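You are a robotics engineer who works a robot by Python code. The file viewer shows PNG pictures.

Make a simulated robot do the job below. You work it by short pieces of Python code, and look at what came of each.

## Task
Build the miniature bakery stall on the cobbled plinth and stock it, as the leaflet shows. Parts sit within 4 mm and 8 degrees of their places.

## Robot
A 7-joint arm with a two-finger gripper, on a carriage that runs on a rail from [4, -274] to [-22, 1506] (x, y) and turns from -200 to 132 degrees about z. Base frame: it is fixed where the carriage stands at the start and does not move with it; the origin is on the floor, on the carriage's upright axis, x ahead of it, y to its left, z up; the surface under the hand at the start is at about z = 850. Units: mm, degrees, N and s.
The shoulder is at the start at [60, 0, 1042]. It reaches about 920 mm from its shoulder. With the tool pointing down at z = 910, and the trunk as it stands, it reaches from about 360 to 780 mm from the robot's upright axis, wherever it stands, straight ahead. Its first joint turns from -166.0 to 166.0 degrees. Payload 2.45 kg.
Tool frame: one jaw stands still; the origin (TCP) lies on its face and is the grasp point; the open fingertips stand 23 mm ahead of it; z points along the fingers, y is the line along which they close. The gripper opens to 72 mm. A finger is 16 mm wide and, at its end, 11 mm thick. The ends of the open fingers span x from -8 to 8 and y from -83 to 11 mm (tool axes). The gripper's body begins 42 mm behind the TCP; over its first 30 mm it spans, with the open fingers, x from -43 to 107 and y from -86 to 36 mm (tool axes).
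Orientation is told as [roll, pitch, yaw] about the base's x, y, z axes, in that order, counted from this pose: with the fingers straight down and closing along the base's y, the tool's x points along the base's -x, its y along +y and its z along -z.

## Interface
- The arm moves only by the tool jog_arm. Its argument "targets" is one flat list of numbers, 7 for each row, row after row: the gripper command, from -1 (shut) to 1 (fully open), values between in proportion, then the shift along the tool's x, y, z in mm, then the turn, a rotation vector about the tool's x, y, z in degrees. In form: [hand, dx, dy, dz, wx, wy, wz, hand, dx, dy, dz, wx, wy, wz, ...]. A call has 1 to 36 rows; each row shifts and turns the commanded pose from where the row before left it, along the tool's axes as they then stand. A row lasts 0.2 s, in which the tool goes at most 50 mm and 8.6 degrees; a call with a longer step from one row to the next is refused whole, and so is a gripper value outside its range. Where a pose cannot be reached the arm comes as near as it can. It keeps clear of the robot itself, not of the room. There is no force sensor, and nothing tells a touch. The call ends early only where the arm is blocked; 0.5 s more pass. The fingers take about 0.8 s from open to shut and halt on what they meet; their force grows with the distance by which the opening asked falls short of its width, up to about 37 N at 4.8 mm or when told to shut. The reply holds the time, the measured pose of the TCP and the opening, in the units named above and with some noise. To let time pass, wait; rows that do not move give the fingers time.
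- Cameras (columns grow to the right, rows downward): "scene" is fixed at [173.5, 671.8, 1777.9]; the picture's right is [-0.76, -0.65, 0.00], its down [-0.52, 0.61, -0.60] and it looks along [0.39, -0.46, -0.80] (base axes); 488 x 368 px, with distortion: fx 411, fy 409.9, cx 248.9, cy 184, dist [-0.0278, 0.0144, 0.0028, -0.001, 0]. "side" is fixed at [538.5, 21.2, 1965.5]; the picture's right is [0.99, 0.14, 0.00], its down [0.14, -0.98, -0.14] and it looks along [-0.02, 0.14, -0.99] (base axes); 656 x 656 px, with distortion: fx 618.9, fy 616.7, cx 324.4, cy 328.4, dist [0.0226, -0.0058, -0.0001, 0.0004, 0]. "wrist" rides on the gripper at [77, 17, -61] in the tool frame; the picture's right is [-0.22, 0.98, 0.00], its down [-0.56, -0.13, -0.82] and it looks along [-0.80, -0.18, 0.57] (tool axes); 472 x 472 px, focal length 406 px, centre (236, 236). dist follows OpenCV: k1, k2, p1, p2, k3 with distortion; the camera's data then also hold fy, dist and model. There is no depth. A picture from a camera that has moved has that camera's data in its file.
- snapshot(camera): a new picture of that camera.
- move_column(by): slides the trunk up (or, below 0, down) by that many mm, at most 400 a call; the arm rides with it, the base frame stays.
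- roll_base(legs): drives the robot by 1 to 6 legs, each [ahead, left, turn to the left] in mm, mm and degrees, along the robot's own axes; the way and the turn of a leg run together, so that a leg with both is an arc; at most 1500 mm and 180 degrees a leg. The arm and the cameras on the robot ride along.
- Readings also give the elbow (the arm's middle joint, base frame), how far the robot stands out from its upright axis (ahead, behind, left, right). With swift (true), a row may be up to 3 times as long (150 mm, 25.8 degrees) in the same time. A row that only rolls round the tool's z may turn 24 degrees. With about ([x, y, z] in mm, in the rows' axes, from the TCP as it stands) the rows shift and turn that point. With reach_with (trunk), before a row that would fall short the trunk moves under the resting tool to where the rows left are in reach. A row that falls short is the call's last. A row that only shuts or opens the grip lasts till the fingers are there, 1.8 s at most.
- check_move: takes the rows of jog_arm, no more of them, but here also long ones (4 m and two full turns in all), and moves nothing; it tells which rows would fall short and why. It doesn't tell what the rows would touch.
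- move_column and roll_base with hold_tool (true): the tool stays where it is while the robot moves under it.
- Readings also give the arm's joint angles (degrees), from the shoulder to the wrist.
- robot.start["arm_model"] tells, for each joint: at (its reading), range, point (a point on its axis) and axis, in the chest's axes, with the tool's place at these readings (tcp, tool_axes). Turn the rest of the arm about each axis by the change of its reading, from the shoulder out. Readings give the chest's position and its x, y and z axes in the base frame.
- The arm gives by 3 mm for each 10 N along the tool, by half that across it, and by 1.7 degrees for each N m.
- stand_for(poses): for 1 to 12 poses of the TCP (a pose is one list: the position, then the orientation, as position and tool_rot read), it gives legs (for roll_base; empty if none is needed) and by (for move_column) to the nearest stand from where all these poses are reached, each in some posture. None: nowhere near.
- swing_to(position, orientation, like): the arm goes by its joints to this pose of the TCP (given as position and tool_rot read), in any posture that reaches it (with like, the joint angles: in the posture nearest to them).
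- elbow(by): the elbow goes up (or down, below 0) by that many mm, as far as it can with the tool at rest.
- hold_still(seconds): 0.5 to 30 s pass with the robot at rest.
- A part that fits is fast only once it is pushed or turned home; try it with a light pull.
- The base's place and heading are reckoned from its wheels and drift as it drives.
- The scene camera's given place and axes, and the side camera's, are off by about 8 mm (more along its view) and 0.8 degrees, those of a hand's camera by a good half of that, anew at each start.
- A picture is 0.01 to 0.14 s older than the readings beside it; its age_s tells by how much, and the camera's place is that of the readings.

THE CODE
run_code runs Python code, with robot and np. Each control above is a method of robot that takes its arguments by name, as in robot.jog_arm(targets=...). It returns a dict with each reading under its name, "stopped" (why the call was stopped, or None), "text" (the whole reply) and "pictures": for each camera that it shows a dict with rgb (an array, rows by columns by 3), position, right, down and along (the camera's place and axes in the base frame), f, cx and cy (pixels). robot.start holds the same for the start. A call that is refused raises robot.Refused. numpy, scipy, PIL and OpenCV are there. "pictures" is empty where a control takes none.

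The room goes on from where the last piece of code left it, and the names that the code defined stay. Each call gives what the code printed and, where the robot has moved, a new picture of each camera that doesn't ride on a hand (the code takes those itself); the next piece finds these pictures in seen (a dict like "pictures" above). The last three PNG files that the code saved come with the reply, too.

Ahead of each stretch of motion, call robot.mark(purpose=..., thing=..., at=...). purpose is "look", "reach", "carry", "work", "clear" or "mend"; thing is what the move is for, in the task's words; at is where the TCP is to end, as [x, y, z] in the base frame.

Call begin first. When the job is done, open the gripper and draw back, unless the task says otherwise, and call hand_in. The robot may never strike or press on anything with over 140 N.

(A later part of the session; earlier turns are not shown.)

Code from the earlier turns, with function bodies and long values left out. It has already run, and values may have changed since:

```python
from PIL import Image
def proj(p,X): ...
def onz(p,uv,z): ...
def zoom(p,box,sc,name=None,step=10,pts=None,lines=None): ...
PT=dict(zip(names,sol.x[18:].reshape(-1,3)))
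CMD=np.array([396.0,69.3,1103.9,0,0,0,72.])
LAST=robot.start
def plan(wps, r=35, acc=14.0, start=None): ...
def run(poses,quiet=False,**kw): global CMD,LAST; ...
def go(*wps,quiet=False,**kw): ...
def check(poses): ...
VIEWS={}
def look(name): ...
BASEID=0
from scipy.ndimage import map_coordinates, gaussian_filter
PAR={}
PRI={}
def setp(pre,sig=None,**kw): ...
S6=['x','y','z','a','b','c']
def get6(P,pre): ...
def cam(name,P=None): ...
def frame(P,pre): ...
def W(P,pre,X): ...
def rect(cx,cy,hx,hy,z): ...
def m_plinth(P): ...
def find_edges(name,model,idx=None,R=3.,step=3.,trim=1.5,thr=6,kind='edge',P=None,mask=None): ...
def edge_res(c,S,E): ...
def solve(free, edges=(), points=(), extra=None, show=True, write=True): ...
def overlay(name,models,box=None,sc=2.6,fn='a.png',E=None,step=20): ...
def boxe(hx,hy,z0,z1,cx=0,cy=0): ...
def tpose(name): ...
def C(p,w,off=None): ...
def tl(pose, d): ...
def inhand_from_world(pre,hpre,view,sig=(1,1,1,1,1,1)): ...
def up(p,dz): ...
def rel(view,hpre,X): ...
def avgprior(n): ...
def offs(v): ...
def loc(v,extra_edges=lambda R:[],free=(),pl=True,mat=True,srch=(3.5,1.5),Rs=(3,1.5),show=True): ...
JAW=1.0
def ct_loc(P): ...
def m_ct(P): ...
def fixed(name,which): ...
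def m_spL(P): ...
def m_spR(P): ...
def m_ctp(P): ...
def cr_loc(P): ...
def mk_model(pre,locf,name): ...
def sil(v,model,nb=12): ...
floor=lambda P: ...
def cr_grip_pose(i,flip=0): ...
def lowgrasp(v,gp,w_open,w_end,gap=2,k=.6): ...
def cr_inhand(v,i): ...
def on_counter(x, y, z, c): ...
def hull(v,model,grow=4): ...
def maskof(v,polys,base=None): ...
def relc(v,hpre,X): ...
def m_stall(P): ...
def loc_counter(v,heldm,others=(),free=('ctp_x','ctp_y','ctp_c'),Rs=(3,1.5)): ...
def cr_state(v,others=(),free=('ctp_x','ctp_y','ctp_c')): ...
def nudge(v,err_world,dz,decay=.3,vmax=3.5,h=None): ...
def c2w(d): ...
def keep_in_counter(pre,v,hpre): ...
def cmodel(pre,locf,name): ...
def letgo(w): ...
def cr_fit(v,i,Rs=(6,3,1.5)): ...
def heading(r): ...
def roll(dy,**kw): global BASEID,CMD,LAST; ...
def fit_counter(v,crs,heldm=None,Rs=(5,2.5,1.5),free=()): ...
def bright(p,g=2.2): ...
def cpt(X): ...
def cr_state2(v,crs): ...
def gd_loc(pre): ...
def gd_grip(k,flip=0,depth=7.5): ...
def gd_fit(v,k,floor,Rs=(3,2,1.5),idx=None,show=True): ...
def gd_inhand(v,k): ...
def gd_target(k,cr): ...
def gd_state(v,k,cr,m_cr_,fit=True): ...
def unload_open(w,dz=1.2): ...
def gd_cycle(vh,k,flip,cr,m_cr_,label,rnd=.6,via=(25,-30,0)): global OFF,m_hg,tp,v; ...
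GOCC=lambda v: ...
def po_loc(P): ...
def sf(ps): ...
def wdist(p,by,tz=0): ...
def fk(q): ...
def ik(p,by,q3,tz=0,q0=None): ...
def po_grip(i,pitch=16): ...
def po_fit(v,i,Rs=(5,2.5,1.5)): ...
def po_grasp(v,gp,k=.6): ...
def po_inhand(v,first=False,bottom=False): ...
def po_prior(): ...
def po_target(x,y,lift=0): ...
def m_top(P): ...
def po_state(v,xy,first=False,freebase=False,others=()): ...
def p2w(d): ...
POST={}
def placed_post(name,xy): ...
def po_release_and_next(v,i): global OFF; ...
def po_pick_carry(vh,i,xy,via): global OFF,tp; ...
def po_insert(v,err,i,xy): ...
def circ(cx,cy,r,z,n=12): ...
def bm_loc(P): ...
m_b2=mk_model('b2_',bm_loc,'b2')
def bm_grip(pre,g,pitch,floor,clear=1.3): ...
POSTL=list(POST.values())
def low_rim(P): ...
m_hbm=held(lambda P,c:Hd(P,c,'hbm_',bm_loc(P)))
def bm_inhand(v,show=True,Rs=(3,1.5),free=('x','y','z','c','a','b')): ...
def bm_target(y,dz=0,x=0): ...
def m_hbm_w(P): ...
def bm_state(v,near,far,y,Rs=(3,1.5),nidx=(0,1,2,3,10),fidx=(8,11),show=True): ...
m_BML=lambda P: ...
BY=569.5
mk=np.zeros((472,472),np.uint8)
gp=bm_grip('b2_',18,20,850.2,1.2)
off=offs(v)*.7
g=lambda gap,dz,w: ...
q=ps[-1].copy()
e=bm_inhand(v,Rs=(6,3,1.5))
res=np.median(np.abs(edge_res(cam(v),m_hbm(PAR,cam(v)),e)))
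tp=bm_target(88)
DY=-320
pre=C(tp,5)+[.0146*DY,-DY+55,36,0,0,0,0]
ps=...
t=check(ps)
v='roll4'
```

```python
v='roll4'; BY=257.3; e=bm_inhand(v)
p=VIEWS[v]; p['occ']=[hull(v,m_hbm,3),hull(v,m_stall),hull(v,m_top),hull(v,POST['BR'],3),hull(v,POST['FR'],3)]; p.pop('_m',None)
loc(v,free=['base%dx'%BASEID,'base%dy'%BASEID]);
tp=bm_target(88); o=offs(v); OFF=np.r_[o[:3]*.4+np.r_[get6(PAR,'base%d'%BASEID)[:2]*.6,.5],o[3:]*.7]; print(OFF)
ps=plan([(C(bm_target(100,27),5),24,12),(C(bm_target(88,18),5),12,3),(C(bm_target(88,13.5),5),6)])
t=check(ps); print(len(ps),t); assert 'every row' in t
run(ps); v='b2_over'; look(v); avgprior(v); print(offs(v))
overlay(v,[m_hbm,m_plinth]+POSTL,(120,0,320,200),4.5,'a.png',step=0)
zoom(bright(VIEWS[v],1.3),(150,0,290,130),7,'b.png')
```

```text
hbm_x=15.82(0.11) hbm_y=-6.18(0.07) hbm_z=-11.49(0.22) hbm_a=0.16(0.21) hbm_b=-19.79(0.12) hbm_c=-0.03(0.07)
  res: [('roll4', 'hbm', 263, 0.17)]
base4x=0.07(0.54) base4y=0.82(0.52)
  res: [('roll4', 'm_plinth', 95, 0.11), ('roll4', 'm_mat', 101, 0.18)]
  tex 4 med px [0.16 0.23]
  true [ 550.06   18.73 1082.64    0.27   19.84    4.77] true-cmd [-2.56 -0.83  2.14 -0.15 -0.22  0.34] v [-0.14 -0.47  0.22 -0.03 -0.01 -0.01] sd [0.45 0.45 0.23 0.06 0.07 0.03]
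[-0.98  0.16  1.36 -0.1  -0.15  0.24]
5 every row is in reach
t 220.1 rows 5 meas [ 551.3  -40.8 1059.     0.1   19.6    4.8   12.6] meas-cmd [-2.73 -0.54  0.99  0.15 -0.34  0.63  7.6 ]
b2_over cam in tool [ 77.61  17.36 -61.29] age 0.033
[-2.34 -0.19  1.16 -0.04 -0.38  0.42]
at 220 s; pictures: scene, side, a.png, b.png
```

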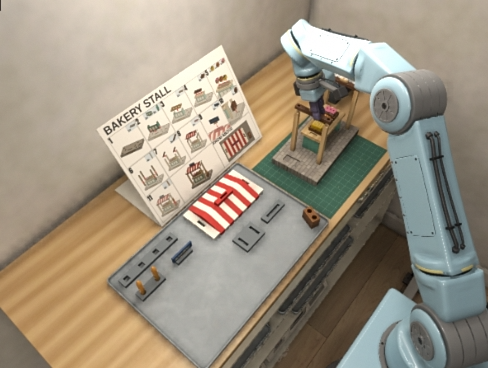

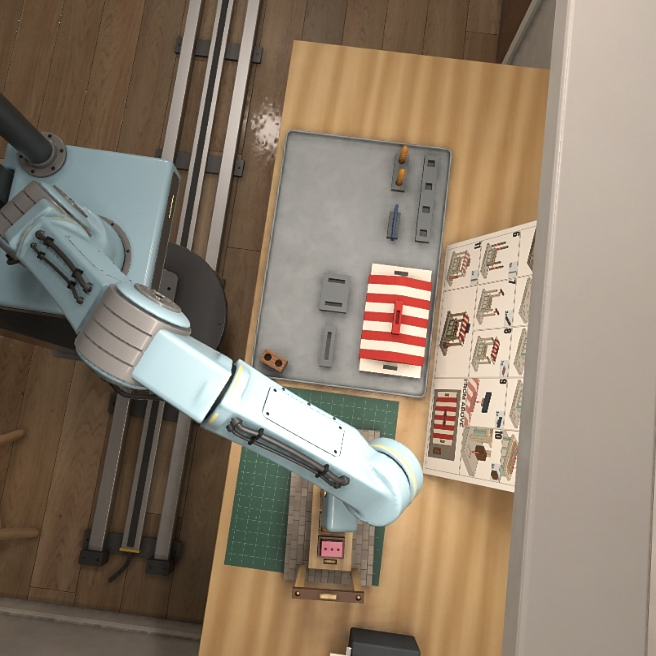

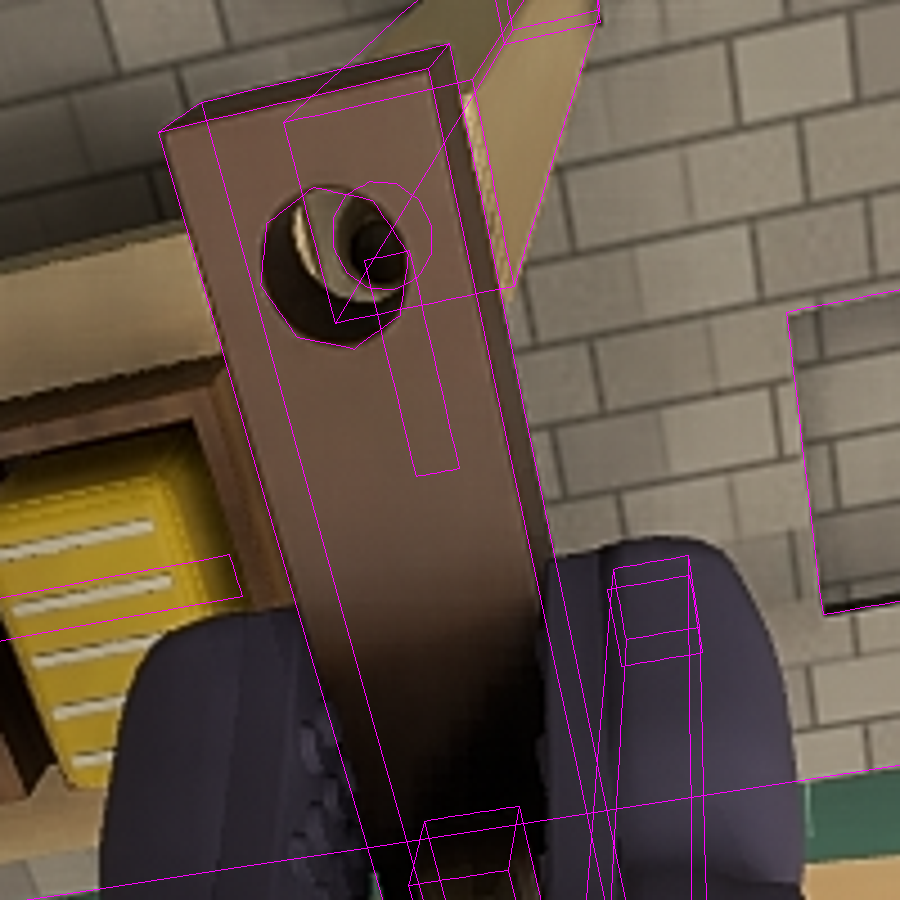

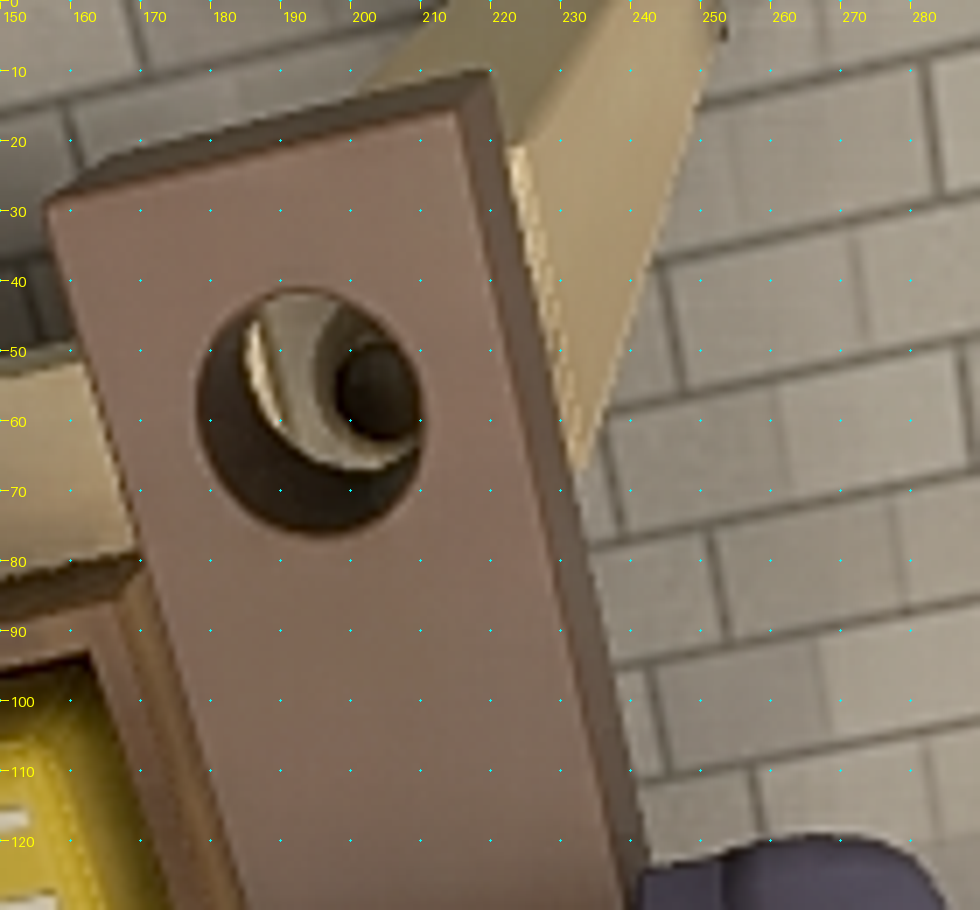

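```python
v='b2_over'; e=bm_inhand(v)
p=VIEWS[v]; p['occ']=[hull(v,m_hbm,3),hull(v,m_stall),hull(v,m_top),hull(v,POST['BR'],3),hull(v,POST['FR'],3)]; p.pop('_m',None)
loc(v)
c=cam(v); Rp,tp0=frame(PAR,'pl_')
for z in (156.2,): print('peg',(onz(c,[204.3,55.8],tp0[2]+z)-tp0)@Rp)
print('corners',(onz(c,[[224.3,21],[233,67.2]],tp0[2]+147.2)-tp0)@Rp)
H=rel(v,'hbm_',[[-44,0,-10],[44,0,-10]]); print(H)
c=cam('roll4'); zoom(VIEWS['roll4'],(10,25,90,100),10,'a.png')
```

```text
hbm_x=15.65(0.12) hbm_y=-6.05(0.08) hbm_z=-11.18(0.23) hbm_a=-0.32(0.21) hbm_b=-19.88(0.12) hbm_c=-0.11(0.07)
  res: [('b2_over', 'hbm', 264, 0.22)]

  res: [('b2_over', 'm_plinth', 163, 0.13), ('b2_over', 'm_mat', 125, 0.19)]
  tex 66 med px [0.05 0.1 ]
  true [ 551.42  -40.45 1059.39   -0.11   19.61    4.61] true-cmd [-2.62 -0.19  1.38 -0.06 -0.33  0.44] v [-0.35  0.3  -0.04  0.05  0.08  0.09] sd [0.2  0.18 0.16 0.05 0.06 0.03]
peg [-43.53  87.58 156.2 ]
corners [[-49.52  93.54 147.2 ]
 [-37.39  93.38 147.2 ]]
[[-45.6   87.74 161.  ]
 [ 42.4   88.03 161.41]]
at 220 s; pictures: a.png
```

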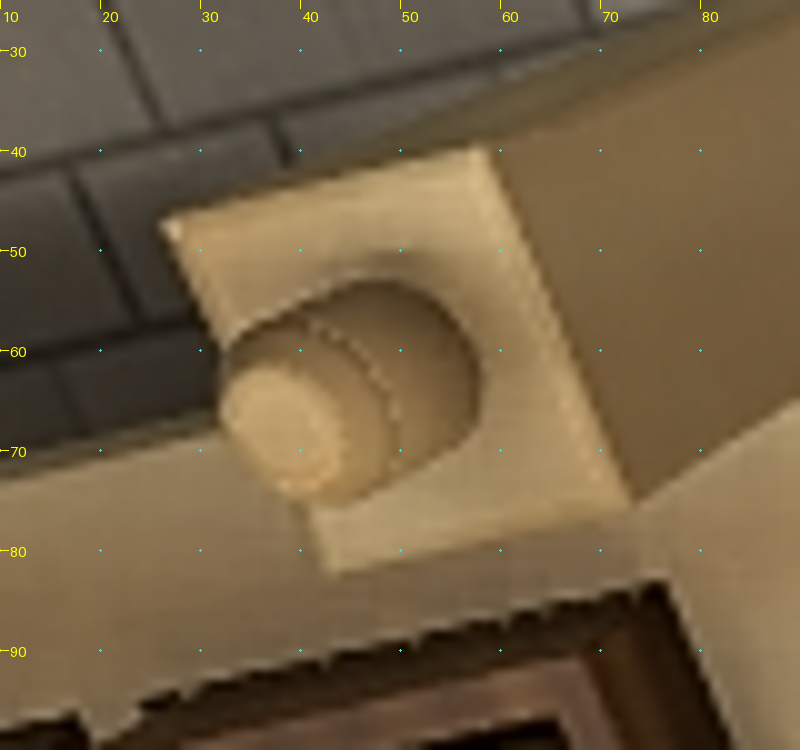

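```python
T=np.array([[-43.5,87.55,147.2],[44.5,87.9,147.2]]); err=(H-T).mean(0); print(err)
robot.mark(purpose='work',thing='beam',at=list(map(float,tp[:3])))
nudge(v,p2w(err),-(err[2]-4.5),decay=.1,vmax=4,h=2.2)
v='b2_in'; look(v); avgprior(v); e=bm_inhand(v)
p=VIEWS[v]; p['occ']=[hull(v,m_hbm,3),hull(v,m_stall),hull(v,m_top),hull(v,POST['BR'],3),hull(v,POST['FR'],3)]; p.pop('_m',None)
loc(v); H=rel(v,'hbm_',[[-44,0,-10],[44,0,-10]]); print(H-T)
overlay(v,[m_hbm,m_plinth]+POSTL,(140,0,290,130),6.5,'a.png',step=0)
```

```text
[-2.1   0.16 14.  ]
  nudge [ 1.84 -0.13] -9.50181604953167
t 220.9 rows 3 meas [ 551.8  -41.8 1049.3    0.1   19.6    4.8   12.6] meas-cmd [-4.07 -1.41  0.79  0.15 -0.34  0.63  7.6 ]
b2_in cam in tool [ 77.16  18.72 -61.87] age 0.017
hbm_x=15.57(0.11) hbm_y=-6.00(0.08) hbm_z=-11.06(0.23) hbm_a=-0.32(0.22) hbm_b=-19.94(0.12) hbm_c=-0.11(0.07)
  res: [('b2_in', 'hbm', 268, 0.23)]

  res: [('b2_in', 'm_plinth', 169, 0.14), ('b2_in', 'm_mat', 128, 0.18)]
  tex 66 med px [0.06 0.11]
  true [ 552.26  -41.46 1049.86   -0.16   19.63    4.57] true-cmd [-3.61 -1.06  1.35 -0.11 -0.32  0.39] v [-0.4  -1.12 -0.2   0.01  0.01  0.03] sd [0.19 0.18 0.17 0.05 0.06 0.03]
[[-1.37 -0.84  4.38]
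 [-1.37 -0.94  4.86]]
at 221 s; pictures: scene, side, a.png
```

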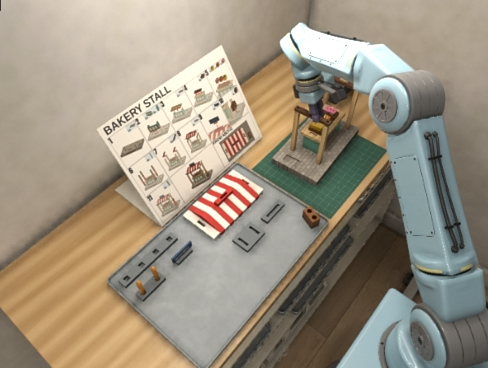

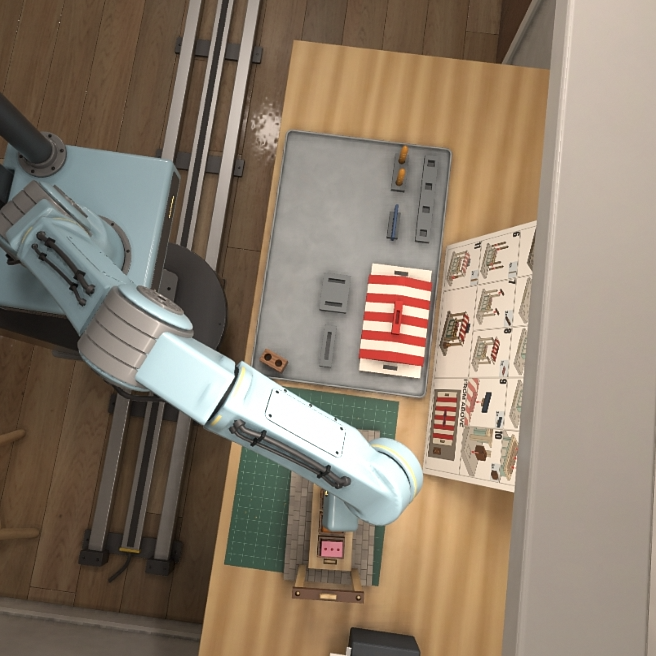

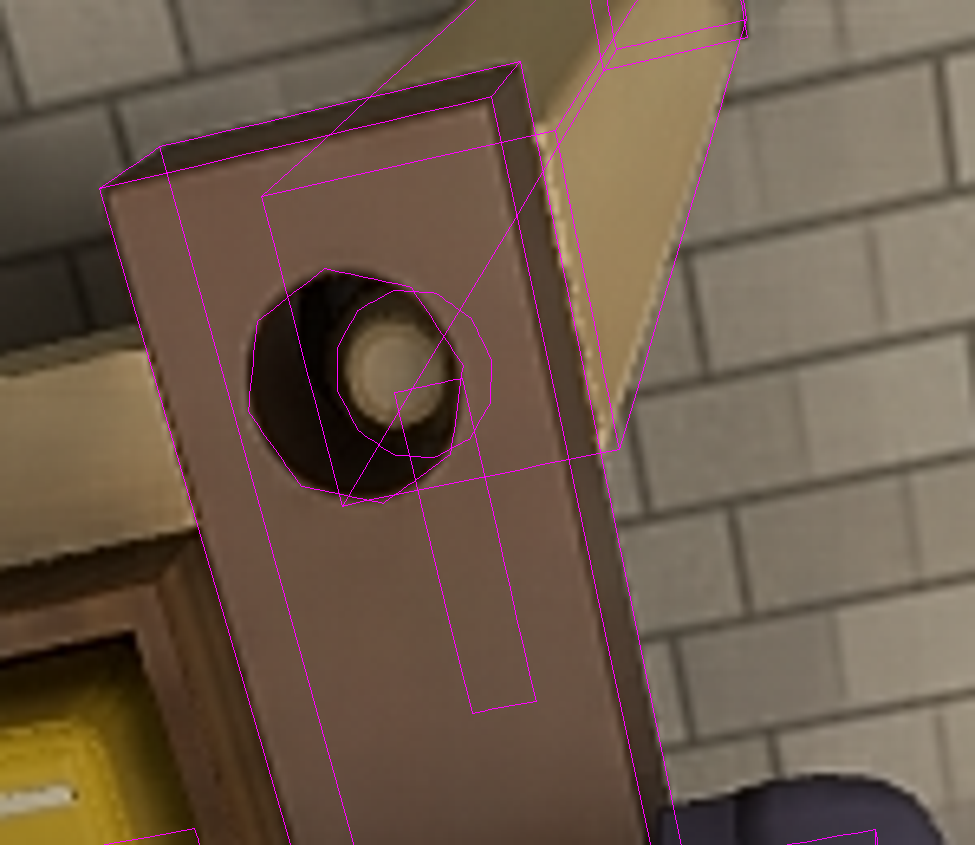

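```python
q=CMD+[1.9,1.3,-7.6,0,0,0,0]; go((q,4.5))
v='b2_seat'; look(v); avgprior(v); setp('hbm_',b=(-19.9,.5),z=(-11,1)); e=bm_inhand(v)
p=VIEWS[v]; p['occ']=[hull(v,m_hbm,3),hull(v,m_stall),hull(v,m_top),hull(v,POST['BR'],3),hull(v,POST['FR'],3)]; p.pop('_m',None)
loc(v); H=rel(v,'hbm_',[[-44,0,-10],[44,0,-10]]); print(H-T)
fixed('sc13','scene'); CURV=v
i2=overlay('sc13',[m_hbm_w]+POSTL,(280,95,340,150),8,None,step=0); i4=zoom(VIEWS['sc13'],(280,95,340,150),8,step=0)
Image.fromarray(np.hstack([i2,i4])).save('c.png')
overlay(v,[m_hbm,m_plinth]+POSTL,(140,0,290,130),5,'a.png',step=0)
```

```text
t 221.6 rows 2 meas [ 553.8  -39.7 1046.1   -0.2   19.8    4.5   12.6] meas-cmd [-3.97 -0.61  5.19 -0.15 -0.14  0.33  7.6 ]
b2_seat cam in tool [ 76.77  17.49 -61.06] age 0.017
hbm_x=15.69(0.14) hbm_y=-6.08(0.09) hbm_z=-11.30(0.28) hbm_a=-0.36(0.22) hbm_b=-19.71(0.19) hbm_c=-0.17(0.08)
  res: [('b2_seat', 'hbm', 266, 0.17)]

  res: [('b2_seat', 'm_plinth', 173, 0.13), ('b2_seat', 'm_mat', 129, 0.16)]
  tex 60 med px [0.05 0.12]
  true [ 554.72  -38.98 1045.69   -0.32   19.76    4.55] true-cmd [-3.06  0.12  4.78 -0.27 -0.18  0.38] v [-0.36  0.02 -0.35  0.07  0.05 -0.09] sd [0.19 0.17 0.16 0.05 0.06 0.03]
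[[1.21 1.29 0.21]
 [1.21 1.18 0.13]]
at 222 s; pictures: scene, side, c.png, a.png
```

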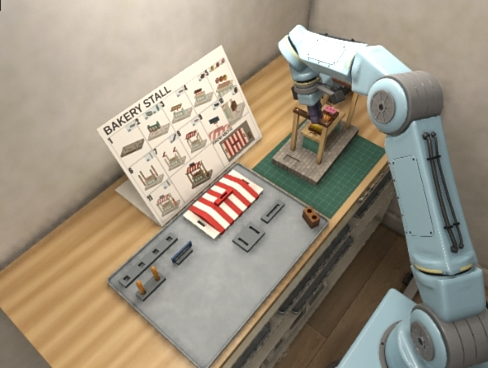

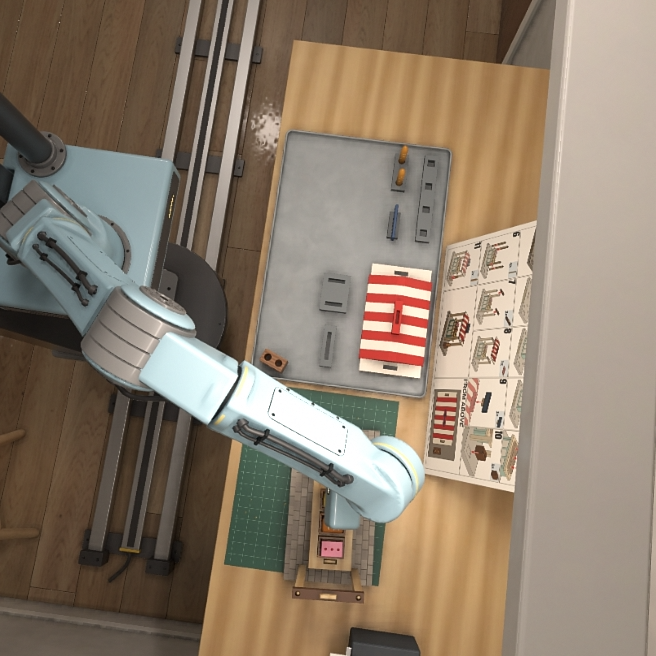

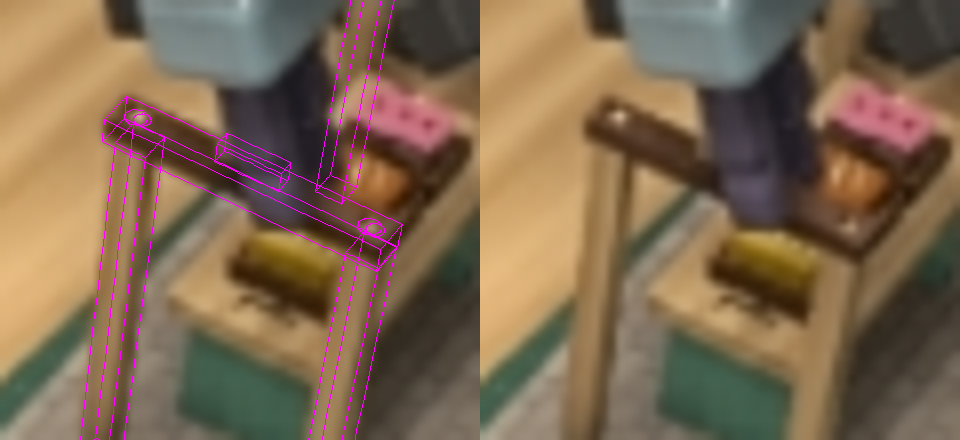

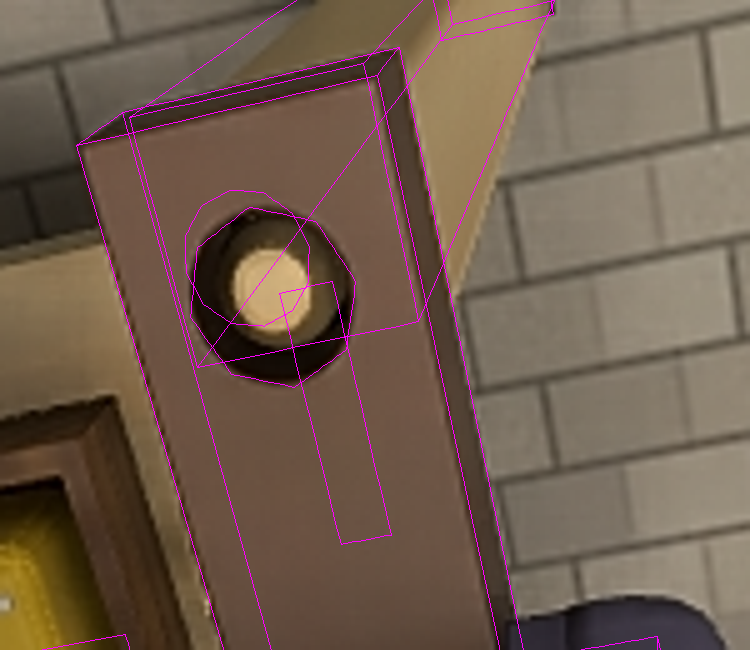

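```python
zoom(VIEWS['roll3'],(180,0,472,155),3.5,'a.png')
zoom(VIEWS['roll4'],(380,50,472,225),5.5,'b.png')
zoom(bright(VIEWS['b1_hover'],1.3),(0,220,340,390),3,'c.png')
print({k:np.round(v,1) for k,v in PT.items()})
```

```text
{'pl_BR': array([484.1,  13.4, 871. ]), 'pl_FR': array([633.5,  24.7, 871.2]), 'pl_FL': array([ 651.8, -235. ,  872.4]), 'hBR': array([519.7, -48.2, 872.3]), 'hFR': array([607.7, -41.8, 872.1]), 'hFL': array([ 620.7, -217.3,  871.9]), 'sR': array([565.7, -72.9, 871.9]), 'sL': array([ 574.6, -192.9,  871.7]), 'sF': array([ 595.3, -131. ,  871.9]), 'aw_-x-y': array([583.2, 125.3, 868.1]), 'aw_+x-y': array([693.3, 127.1, 868.8]), 'aw_-x+y': array([580.5, 327.2, 866.7]), 'aw_+x+y': array([691.3, 327.8, 868.7]), 'aw_s-y': array([637.6, 138.3, 868.9]), 'aw_s+y': array([636. , 315. , 868.3]), 'aw_rs': array([637.2, 226.5, 898.4]), 'fp_top-y': array([522.6, 105.6, 923.5]), 'fp_top+y': array([520.9, 217.9, 923.5]), 'sp1_-x': array([492.3, 239.6, 923.5]), 'sp1_+x': array([548.7, 240.5, 923.1]), 'sp2_-x': array([491.9, 283.9, 924.2]), 'sp2_+x': array([548.3, 285.1, 924.2]), 'sp1_t': array([521.1, 240.2, 931. ]), 'sp2_t': array([520.4, 284.7, 931.2]), 'b1_h-x': array([475.4, 332.7, 866.5]), 'b1_h+x': array([563.5, 333.7, 865.9]), 'b1_t': array([519.9, 332.7, 871.2]), 'bk_h1': array([419.4, 124. , 888.8]), 'bk_h2': array([439.9, 115.9, 889.6]), 'cake': array([413.9,  70.7, 871. ]), 'yellow': array([405.5,   4.5, 870.7]), 'bread': array([447.9, 174.1, 876.9]), 'ct_-x-y': array([490. , 409.1, 864.2]), 'ct_+x-y': array([558.7, 409.4, 865.1]), 'ct_-x+y': array([488.4, 553.2, 865.8]), 'ct_+x+y': array([557. , 554.4, 864.5]), 'ct_s-y': array([524.3, 421.3, 865. ]), 'ct_s+y': array([523. , 541.9, 865.3]), 'p1': array([ 668.1,  398.4, 1013.6]), 'p2': array([ 667.5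,  444.6, 1014.2]), 'p3': array([ 667.1,  491.2, 1013.3]), 'p4': array([ 666.4,  537.6, 1013.4]), 'b2_h+y': array([773.8, 633.5, 859.5]), 'b2_h-y': array([807.9, 551.3, 861. ]), 'bg1': array([609.3, 490.3, 925.9]), 'bg2': array([608.8, 534.9, 923.5]), 'sg-y': array([611.6, 375.4, 884.3]), 'sg+y': array([610.1, 438.4, 888.5]), 'cr1a': array([411.4, 352.5, 864.2]), 'cr1b': array([449.7, 334.1, 863.4]), 'cr1c': array([436.9, 305. , 865.6]), 'cr1d': array([398.7, 322.6, 867.2]), 'cr3a': array([648.9, 671. , 864.8]), 'cr3b': array([681.1, 675.8, 865. ]), 'cr3c': array([686.3, 636.2, 859.8]), 'cr3d': array([654. , 631.5, 859.6]), 'mat': array([662.4,  80.8, 849.8])}
at 222 s; pictures: a.png, b.png, c.png
```

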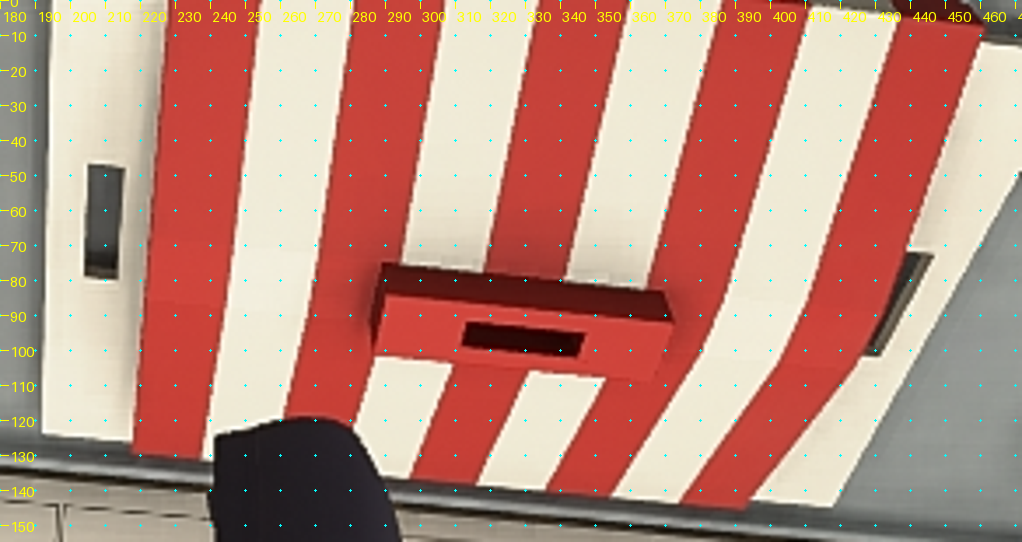

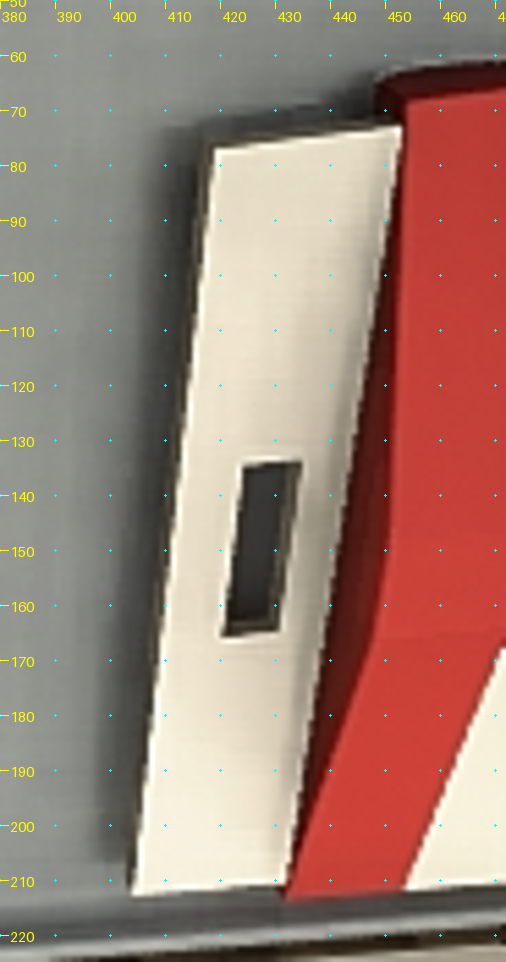

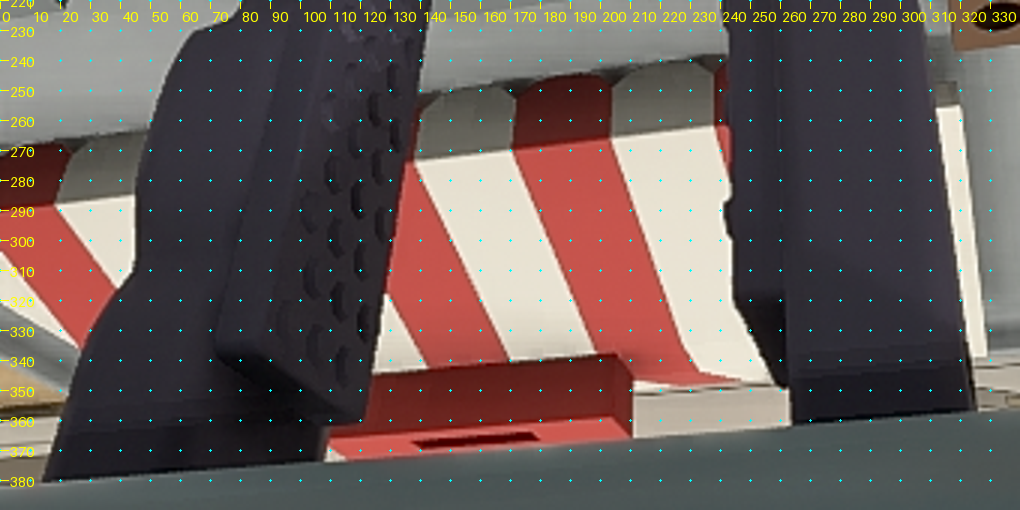

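```python
setp('aw_',x=(637,3),y=(226.7,3),z=(868.5,2),c=(.8,1),a=(0,.1),b=(0,.1))
setp('an_',ax=(55.5,2),ay=(100.5,2),t=(5,2),sl=(12.8,1),sw=(3.8,1),sy=(88,.3),w=(17,1),fx=(7,2),hr=(17,3),ex=(56,2),he=(1,2),bx=(7,1),by=(30,2),hb=(30,3),kx=(3,1),ky=(12.8,1))
def aw_loc(P):
    g=lambda k:P['an_'+k]; w=g('w'); ry=4.5*w; S=boxe(g('bx'),g('by'),g('hr'),g('hb'))      # 0-11 ridge block
    S+=rect(0,0,g('kx'),g('ky'),g('hb'))                                                        # 12-15 its slot
    for s in(-1,1): S+=rect(0,s*(ry+g('ay'))/2,g('ax'),(g('ay')-ry)/2,0)                        # 16-19 (-y plate), 20-23 (+y plate)
    for s in(-1,1): S+=rect(0,s*g('sy'),g('sl'),g('sw'),0)                                      # 24-27, 28-31 slots
    for s in(-1,1):                                                                             # 32-41 (-x side), 42-51 (+x side) stripe borders
        for k in range(10): y=(k-4.5)*w; S+=[[[s*g('fx'),y,g('hr')],[s*g('ex'),y,g('he')]]]
    for s in(-1,1): S+=[[[s*g('ex'),-ry,g('he')],[s*g('ex'),ry,g('he')]]]                       # 52,53 eaves
    for k in(0,1,2,7,8,9): y=(k-4.5)*w; S+=[[[-g('fx'),y,g('hr')],[g('fx'),y,g('hr')]]]         # 54-59 flat top
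    for s in(-1,1): S+=[[[-g('ax'),s*g('ay'),-g('t')],[g('ax'),s*g('ay'),-g('t')]]]             # 60,61 plate bottoms
    S+=[[[-g('ax'),-g('ay'),-g('t')],[-g('ax'),-ry,-g('t')]],[[-g('ax'),g('ay'),-g('t')],[-g('ax'),ry,-g('t')]]]  # 62,63
    return S
m_aw=mk_model('aw_',aw_loc,'aw')
i1=overlay('roll3',[m_aw],(180,0,472,155),3.5,'a.png'); i2=overlay('roll4',[m_aw],(380,50,472,225),5.5,'b.png'); overlay('b1_hover',[m_aw],(0,220,340,390),3,'c.png')
```

```text
at 222 s; pictures: a.png, b.png, c.png
```

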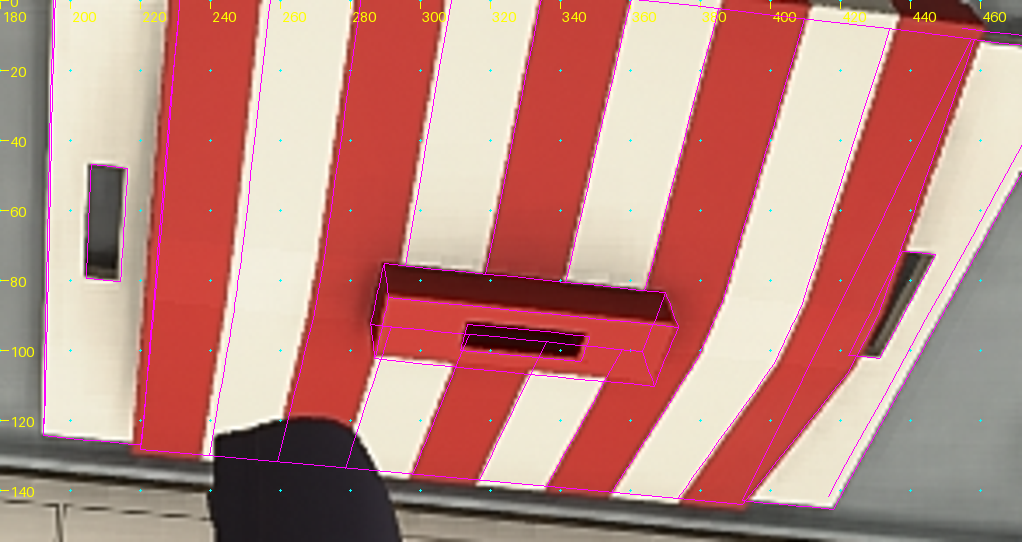

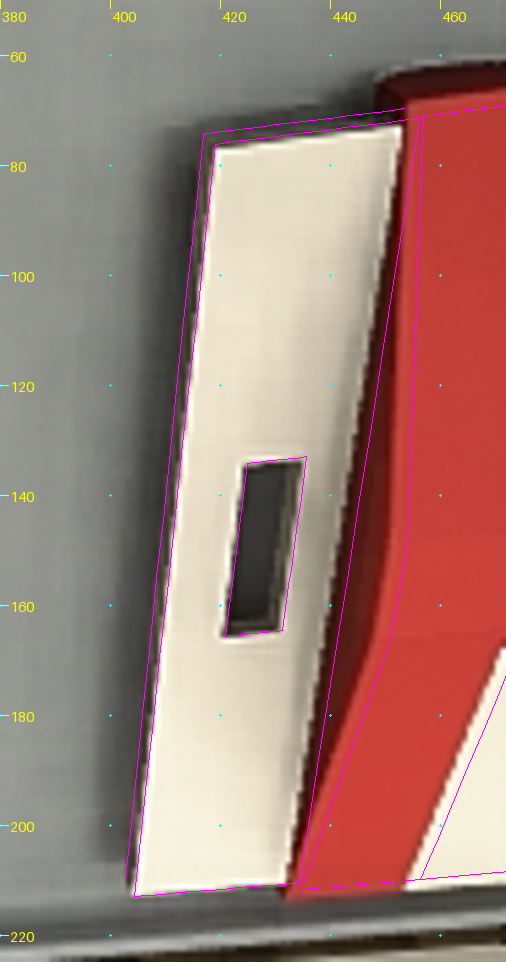

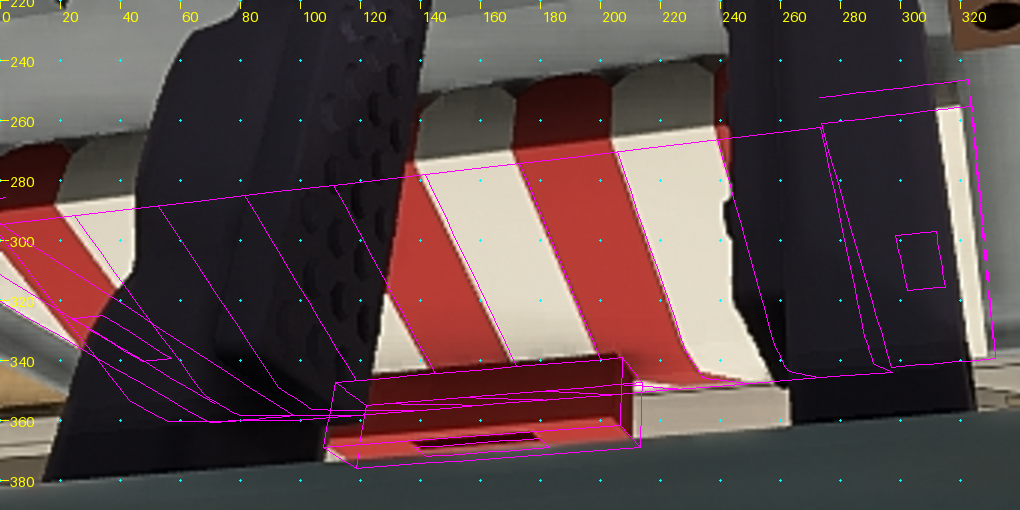

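```python
for k in S6: PRI['v_b1_hover'+k]=(PAR['v_b1_hover'+k],.7 if k in 'xyz' else .1)
setp('an_',ex=(58,2),he=(.5,2),w=(17.3,1))
for R_ in (4,2.5,1.5):
    EA=[('roll3',m_aw,find_edges('roll3',m_aw,[0,1,2,3,7,12,13,14,15,16,17,22,21,24,25,26,27,29,30]+list(range(33,42))+list(range(43,52))+[52,53],R=R_,thr=8),.3),
        ('roll4',m_aw,find_edges('roll4',m_aw,[16,17,19,24,25,26,27,32,42,43,52,53],R=min(R_,2.5),thr=8),.3),
        ('b1_hover',m_aw,find_edges('b1_hover',m_aw,[2,3,7,11,22,23,33,34,37,38,39,52],R=R_,thr=8),.4),
        ('sd12',m_aw,find_edges('sd12',m_aw,[16,17,19,21,22,23]+list(range(33,41))+list(range(43,51))+[52,53],R=1.5,thr=8),.4),
        ('sc12',m_aw,find_edges('sc12',m_aw,[16,17,19,21,22,23]+list(range(33,41))+list(range(43,51))+[52,53],R=1.5,thr=8),.5)]
    solve(['aw_*','an_*','base3x','base3y']+['v_'+n+k for n in('roll3','b1_hover') for k in S6],edges=EA,show=R_==1.5)
overlay('roll3',[m_aw],(180,0,472,155),3.5,'a.png',E=EA[0][2]); overlay('roll4',[m_aw],(380,50,472,225),5.5,'b.png',E=EA[1][2]); overlay('b1_hover',[m_aw],(0,220,340,390),3,'c.png',E=EA[2][2])
```

```text
base3x=0.08(0.53) base3y=0.38(0.51) aw_x=637.13(0.10) aw_y=226.17(0.07) aw_z=868.89(0.18) aw_c=0.76(0.05) aw_a=-0.06(0.06) aw_b=0.02(0.07) an_ax=55.08(0.07) an_ay=100.28(0.08) an_t=5.00(2.00) an_sl=12.81(0.09) an_sw=3.77(0.05) an_sy=88.15(0.07) an_w=17.37(0.01) an_fx=6.27(0.61) an_hr=16.32(0.15) an_ex=58.02(0.07) an_he=0.14(0.10) an_bx=6.89(0.07) an_by=29.84(0.09) an_hb=28.89(0.12) an_kx=2.92(0.07) an_ky=12.44(0.16)
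  res: [('roll3', 'aw', 616, 0.09), ('roll4', 'aw', 152, 0.1), ('b1_hover', 'aw', 168, 0.07), ('sd12', 'aw', 229, 0.1), ('sc12', 'aw', 130, 0.18)]
at 222 s; pictures: a.png, b.png, c.png
```

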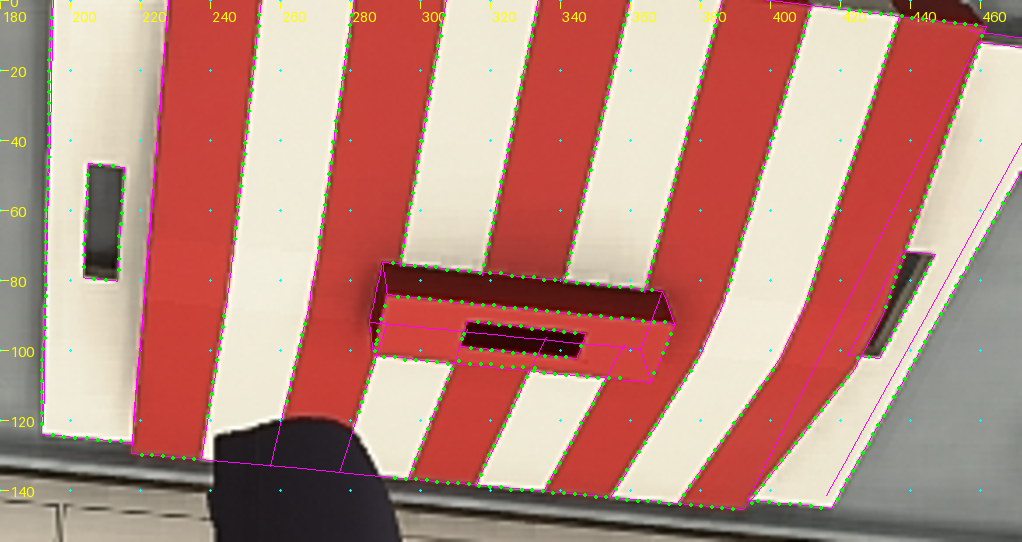

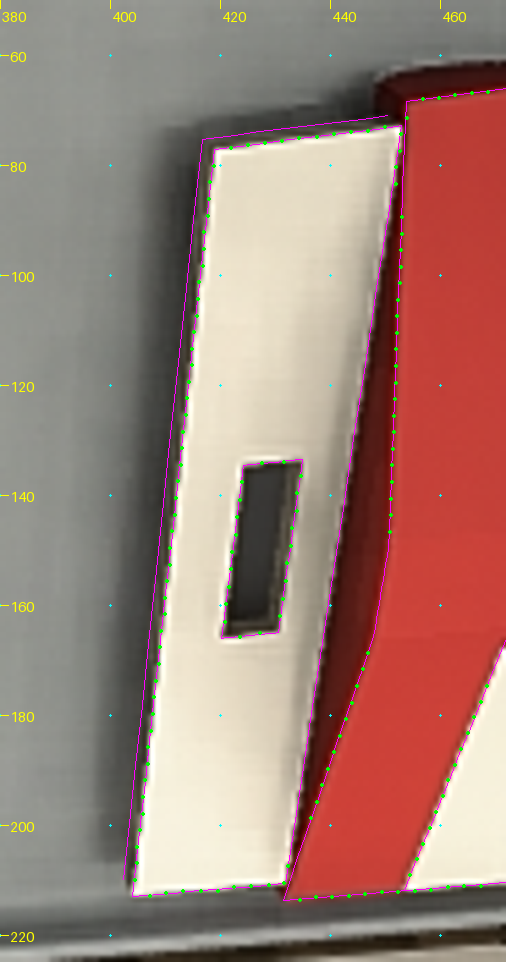

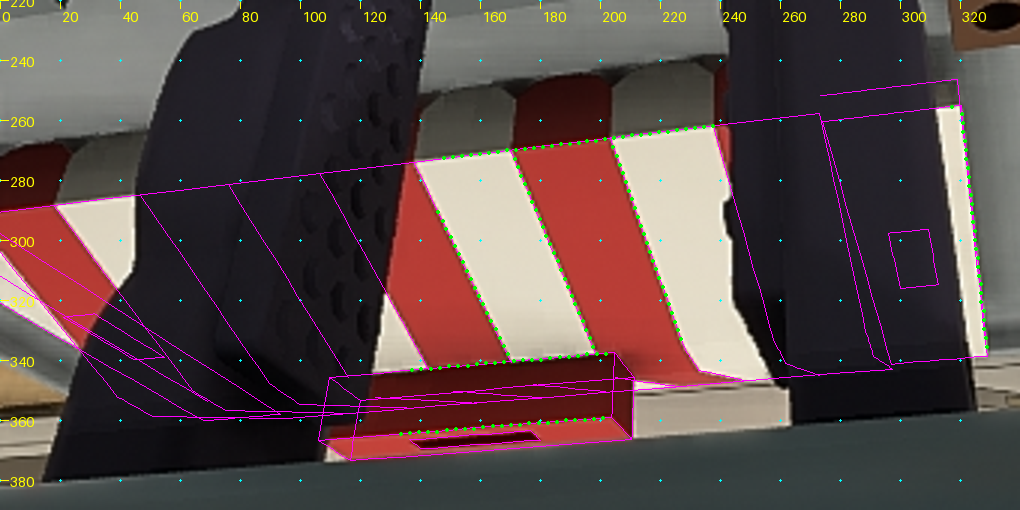

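```python
for k in [k for k in PAR if k.startswith('an_')]: PRI[k]=(PAR[k],.1)
PAR['an_t']=4.2
setp('BMR_',x=(0,1.5),y=(88,1.5),z=(157.4,.5),c=(0,1),a=(0,.5),b=(0,.2))
m_BMR=lambda P:W(P,'pl_',W(P,'BMR_',bm_loc(P))); m_BMR.__name__='BMR'
def aw_grip(): return np.r_[W(PAR,'aw_',[7-JAW,0,PAR['an_hr']+1.7+23]),0,0,PAR['aw_c']-90]
gp=aw_grip(); print(gp)
q=CMD+[-1.2,-1,3.2,0,0,0,0]; q2=q.copy(); q2[6]=26
a=tl(q2,[0,4,0])+[0,0,4,0,0,0,0]; b=a+[1,4,36,0,-1,-4,1]
OFF=np.array([0,0,.8,0,0,0]); h=up(tl(gp,[6,5,0]),24)
ps=plan([(a,6,1.5),(b,24,12),(C([605,120,1040,0,9,-48],28),46,60),(C(up(h,22)+[-3,-8,0,0,0,2],28),34,12),(C(h,28),14)],start=q2)
t=check(np.vstack([q,q2,ps])); print(len(ps),t); print(np.round(ps[:,:6],0).tolist()); assert 'every row' in t
robot.mark(purpose='clear',thing='beam',at=list(map(float,b[:3])))
run([q,q2],quiet=True)
robot.mark(purpose='reach',thing='awning',at=list(map(float,gp[:3])))
run(ps); v='aw_hover'; look(v); avgprior(v); print(offs(v))
overlay(v,[m_aw],None,2,'a.png')
```

```text
[643.15 226.3  909.9    0.     0.   -89.24]
18 every row is in reach
[[556.0, -36.0, 1049.0, -0.0, 20.0, 4.0], [557.0, -34.0, 1065.0, -0.0, 19.0, 2.0], [559.0, -26.0, 1081.0, -0.0, 19.0, -2.0], [566.0, -6.0, 1076.0, -0.0, 17.0, -8.0], [573.0, 18.0, 1069.0, -0.0, 16.0, -16.0], [581.0, 42.0, 1062.0, -0.0, 14.0, -23.0], [588.0, 67.0, 1055.0, -0.0, 12.0, -31.0], [596.0, 89.0, 1047.0, -0.0, 11.0, -38.0], [603.0, 110.0, 1038.0, -0.0, 9.0, -45.0], [609.0, 129.0, 1028.0, -0.0, 8.0, -52.0], [615.0, 147.0, 1017.0, -0.0, 7.0, -58.0], [621.0, 163.0, 1005.0, -0.0, 5.0, -64.0], [627.0, 177.0, 993.0, 0.0, 4.0, -70.0], [633.0, 192.0, 981.0, 0.0, 3.0, -75.0], [639.0, 207.0, 969.0, 0.0, 1.0, -81.0], [644.0, 221.0, 957.0, 0.0, 0.0, -86.0], [647.0, 229.0, 942.0, 0.0, 0.0, -88.0], [648.0, 232.0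, 933.0, 0.0, 0.0, -89.0]]
t 226.3 rows 18 meas [644.  230.1 935.    0.    0.  -89.   26.9] meas-cmd [-4.07 -2.27  1.9   0.    0.    0.24 -1.1 ]
aw_hover cam in tool [ 79.61  17.39 -61.6 ] age 0.021
[-4.25 -0.71  2.31  0.03 -0.07  0.18]
at 226 s; pictures: scene, side, a.png
```

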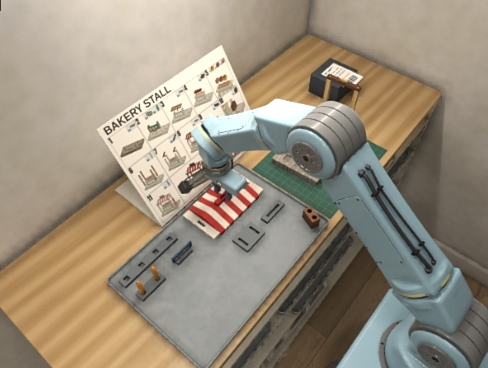

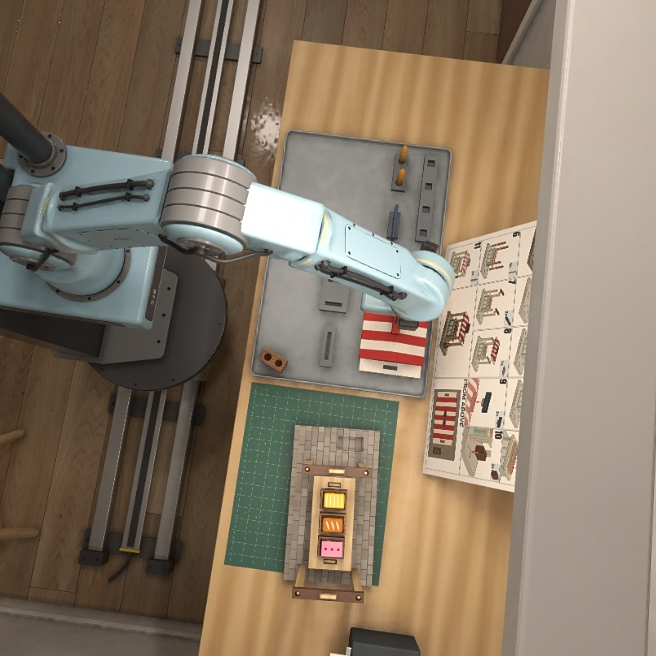

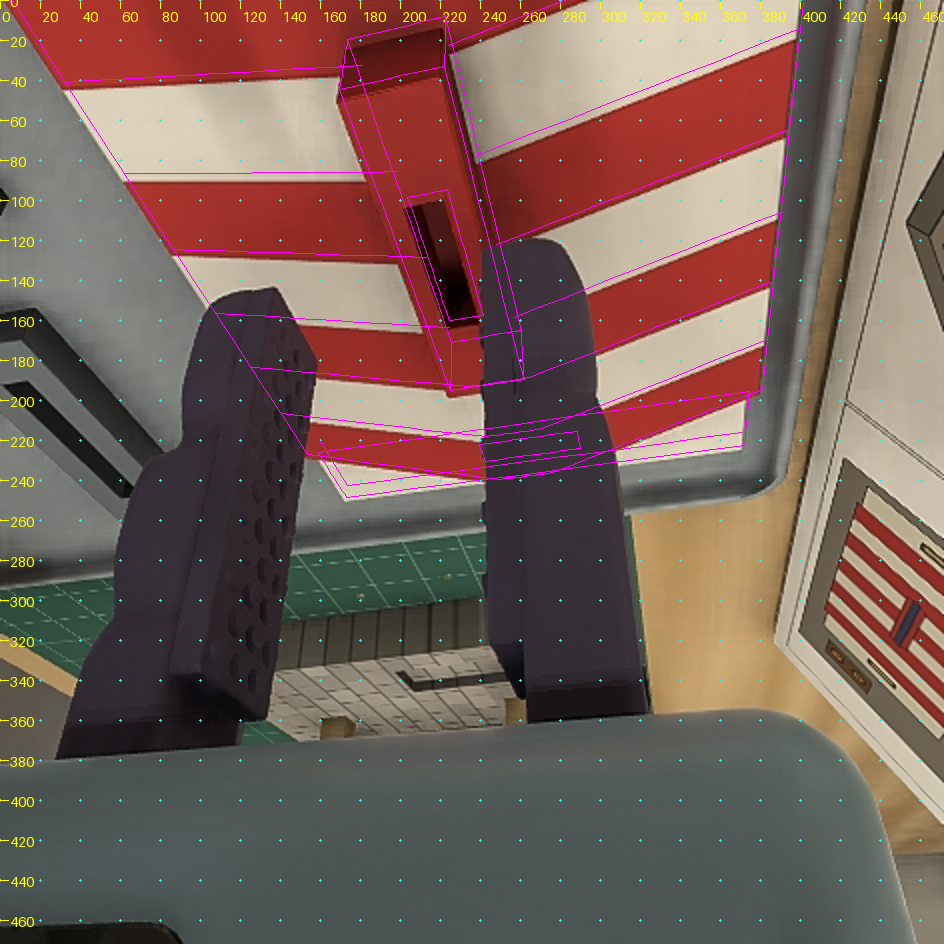

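```python
v='aw_hover'; AWI=[0,1,2,3,6,11,10,12,13,14,15]+list(range(33,40))+list(range(43,50))+[52,53]
for k in 'xyz': PRI['v_'+v+k]=(PAR['v_'+v+k],1.2)
for R_ in(6,3,1.5):
    e=find_edges(v,m_aw,[2,3,6,14,15,16,17,19]+list(range(33,41))+list(range(43,51))+[52,53],R=R_,thr=8); solve(['v_'+v+k for k in S6],edges=[(v,m_aw,e,.3)],show=R_==1.5)
print(tpose(v),offs(v)); overlay(v,[m_aw],(0,0,420,270),2.3,'a.png',E=e)
fixed('sd13','side'); fixed('sc13','scene')
def tenon_centre(v,pre):
    c=cam(v); Rp,tp0=frame(PAR,'pl_'); X=W(PAR,'pl_',W(PAR,pre,[0,0,7])); u=proj(c,X)
    xs=np.arange(-18,18.01,.25); ys=np.arange(-6,6.01,.25); XX,YY=np.meshgrid(xs,ys)
    uv=proj(c,W(PAR,'pl_',W(PAR,pre,np.stack([XX,YY,np.full_like(XX,7)],-1).reshape(-1,3)))).reshape(*XX.shape,2)-.5
    g=map_coordinates(c['rgb'][...,1].astype(float),[uv[...,1],uv[...,0]],order=3); w=np.clip((g-130)/50,0,1)
    return np.array([(w*XX).sum()/w.sum()+PAR[pre+'x'],(w*YY).sum()/w.sum()+PAR[pre+'y'],w.sum()/16])
for pre,m in(('BML_',m_BML),('BMR_',m_BMR)):
    e=find_edges('sd13',m,[0,1,3,6],R=1.5,step=1.5,trim=1); solve([pre+'x',pre+'y',pre+'c'],edges=[('sd13',m,e,.3)]); print(pre,tenon_centre('sd13',pre))
overlay('sd13',[m_BML,m_BMR],(280,450,385,620),6,'b.png',step=0)
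```

```text
res: [('aw_hover', 'aw', 657, 0.13)]
[644.69 232.67 934.64  -0.02  -0.12 -89.02] [-3.37  0.3   1.54 -0.02 -0.12  0.22]
BML_x=0.07(0.15) BML_y=-89.16(0.13) BML_c=0.31(0.24)
  res: [('sd13', 'BML', 95, 0.1)]
BML_ [  0.41 -88.86 125.66]
BMR_x=0.96(0.20) BMR_y=87.66(0.17) BMR_c=0.31(0.30)
  res: [('sd13', 'BMR', 69, 0.22)]
BMR_ [  1.2   87.48 125.17]
at 226 s; pictures: a.png, b.png
```

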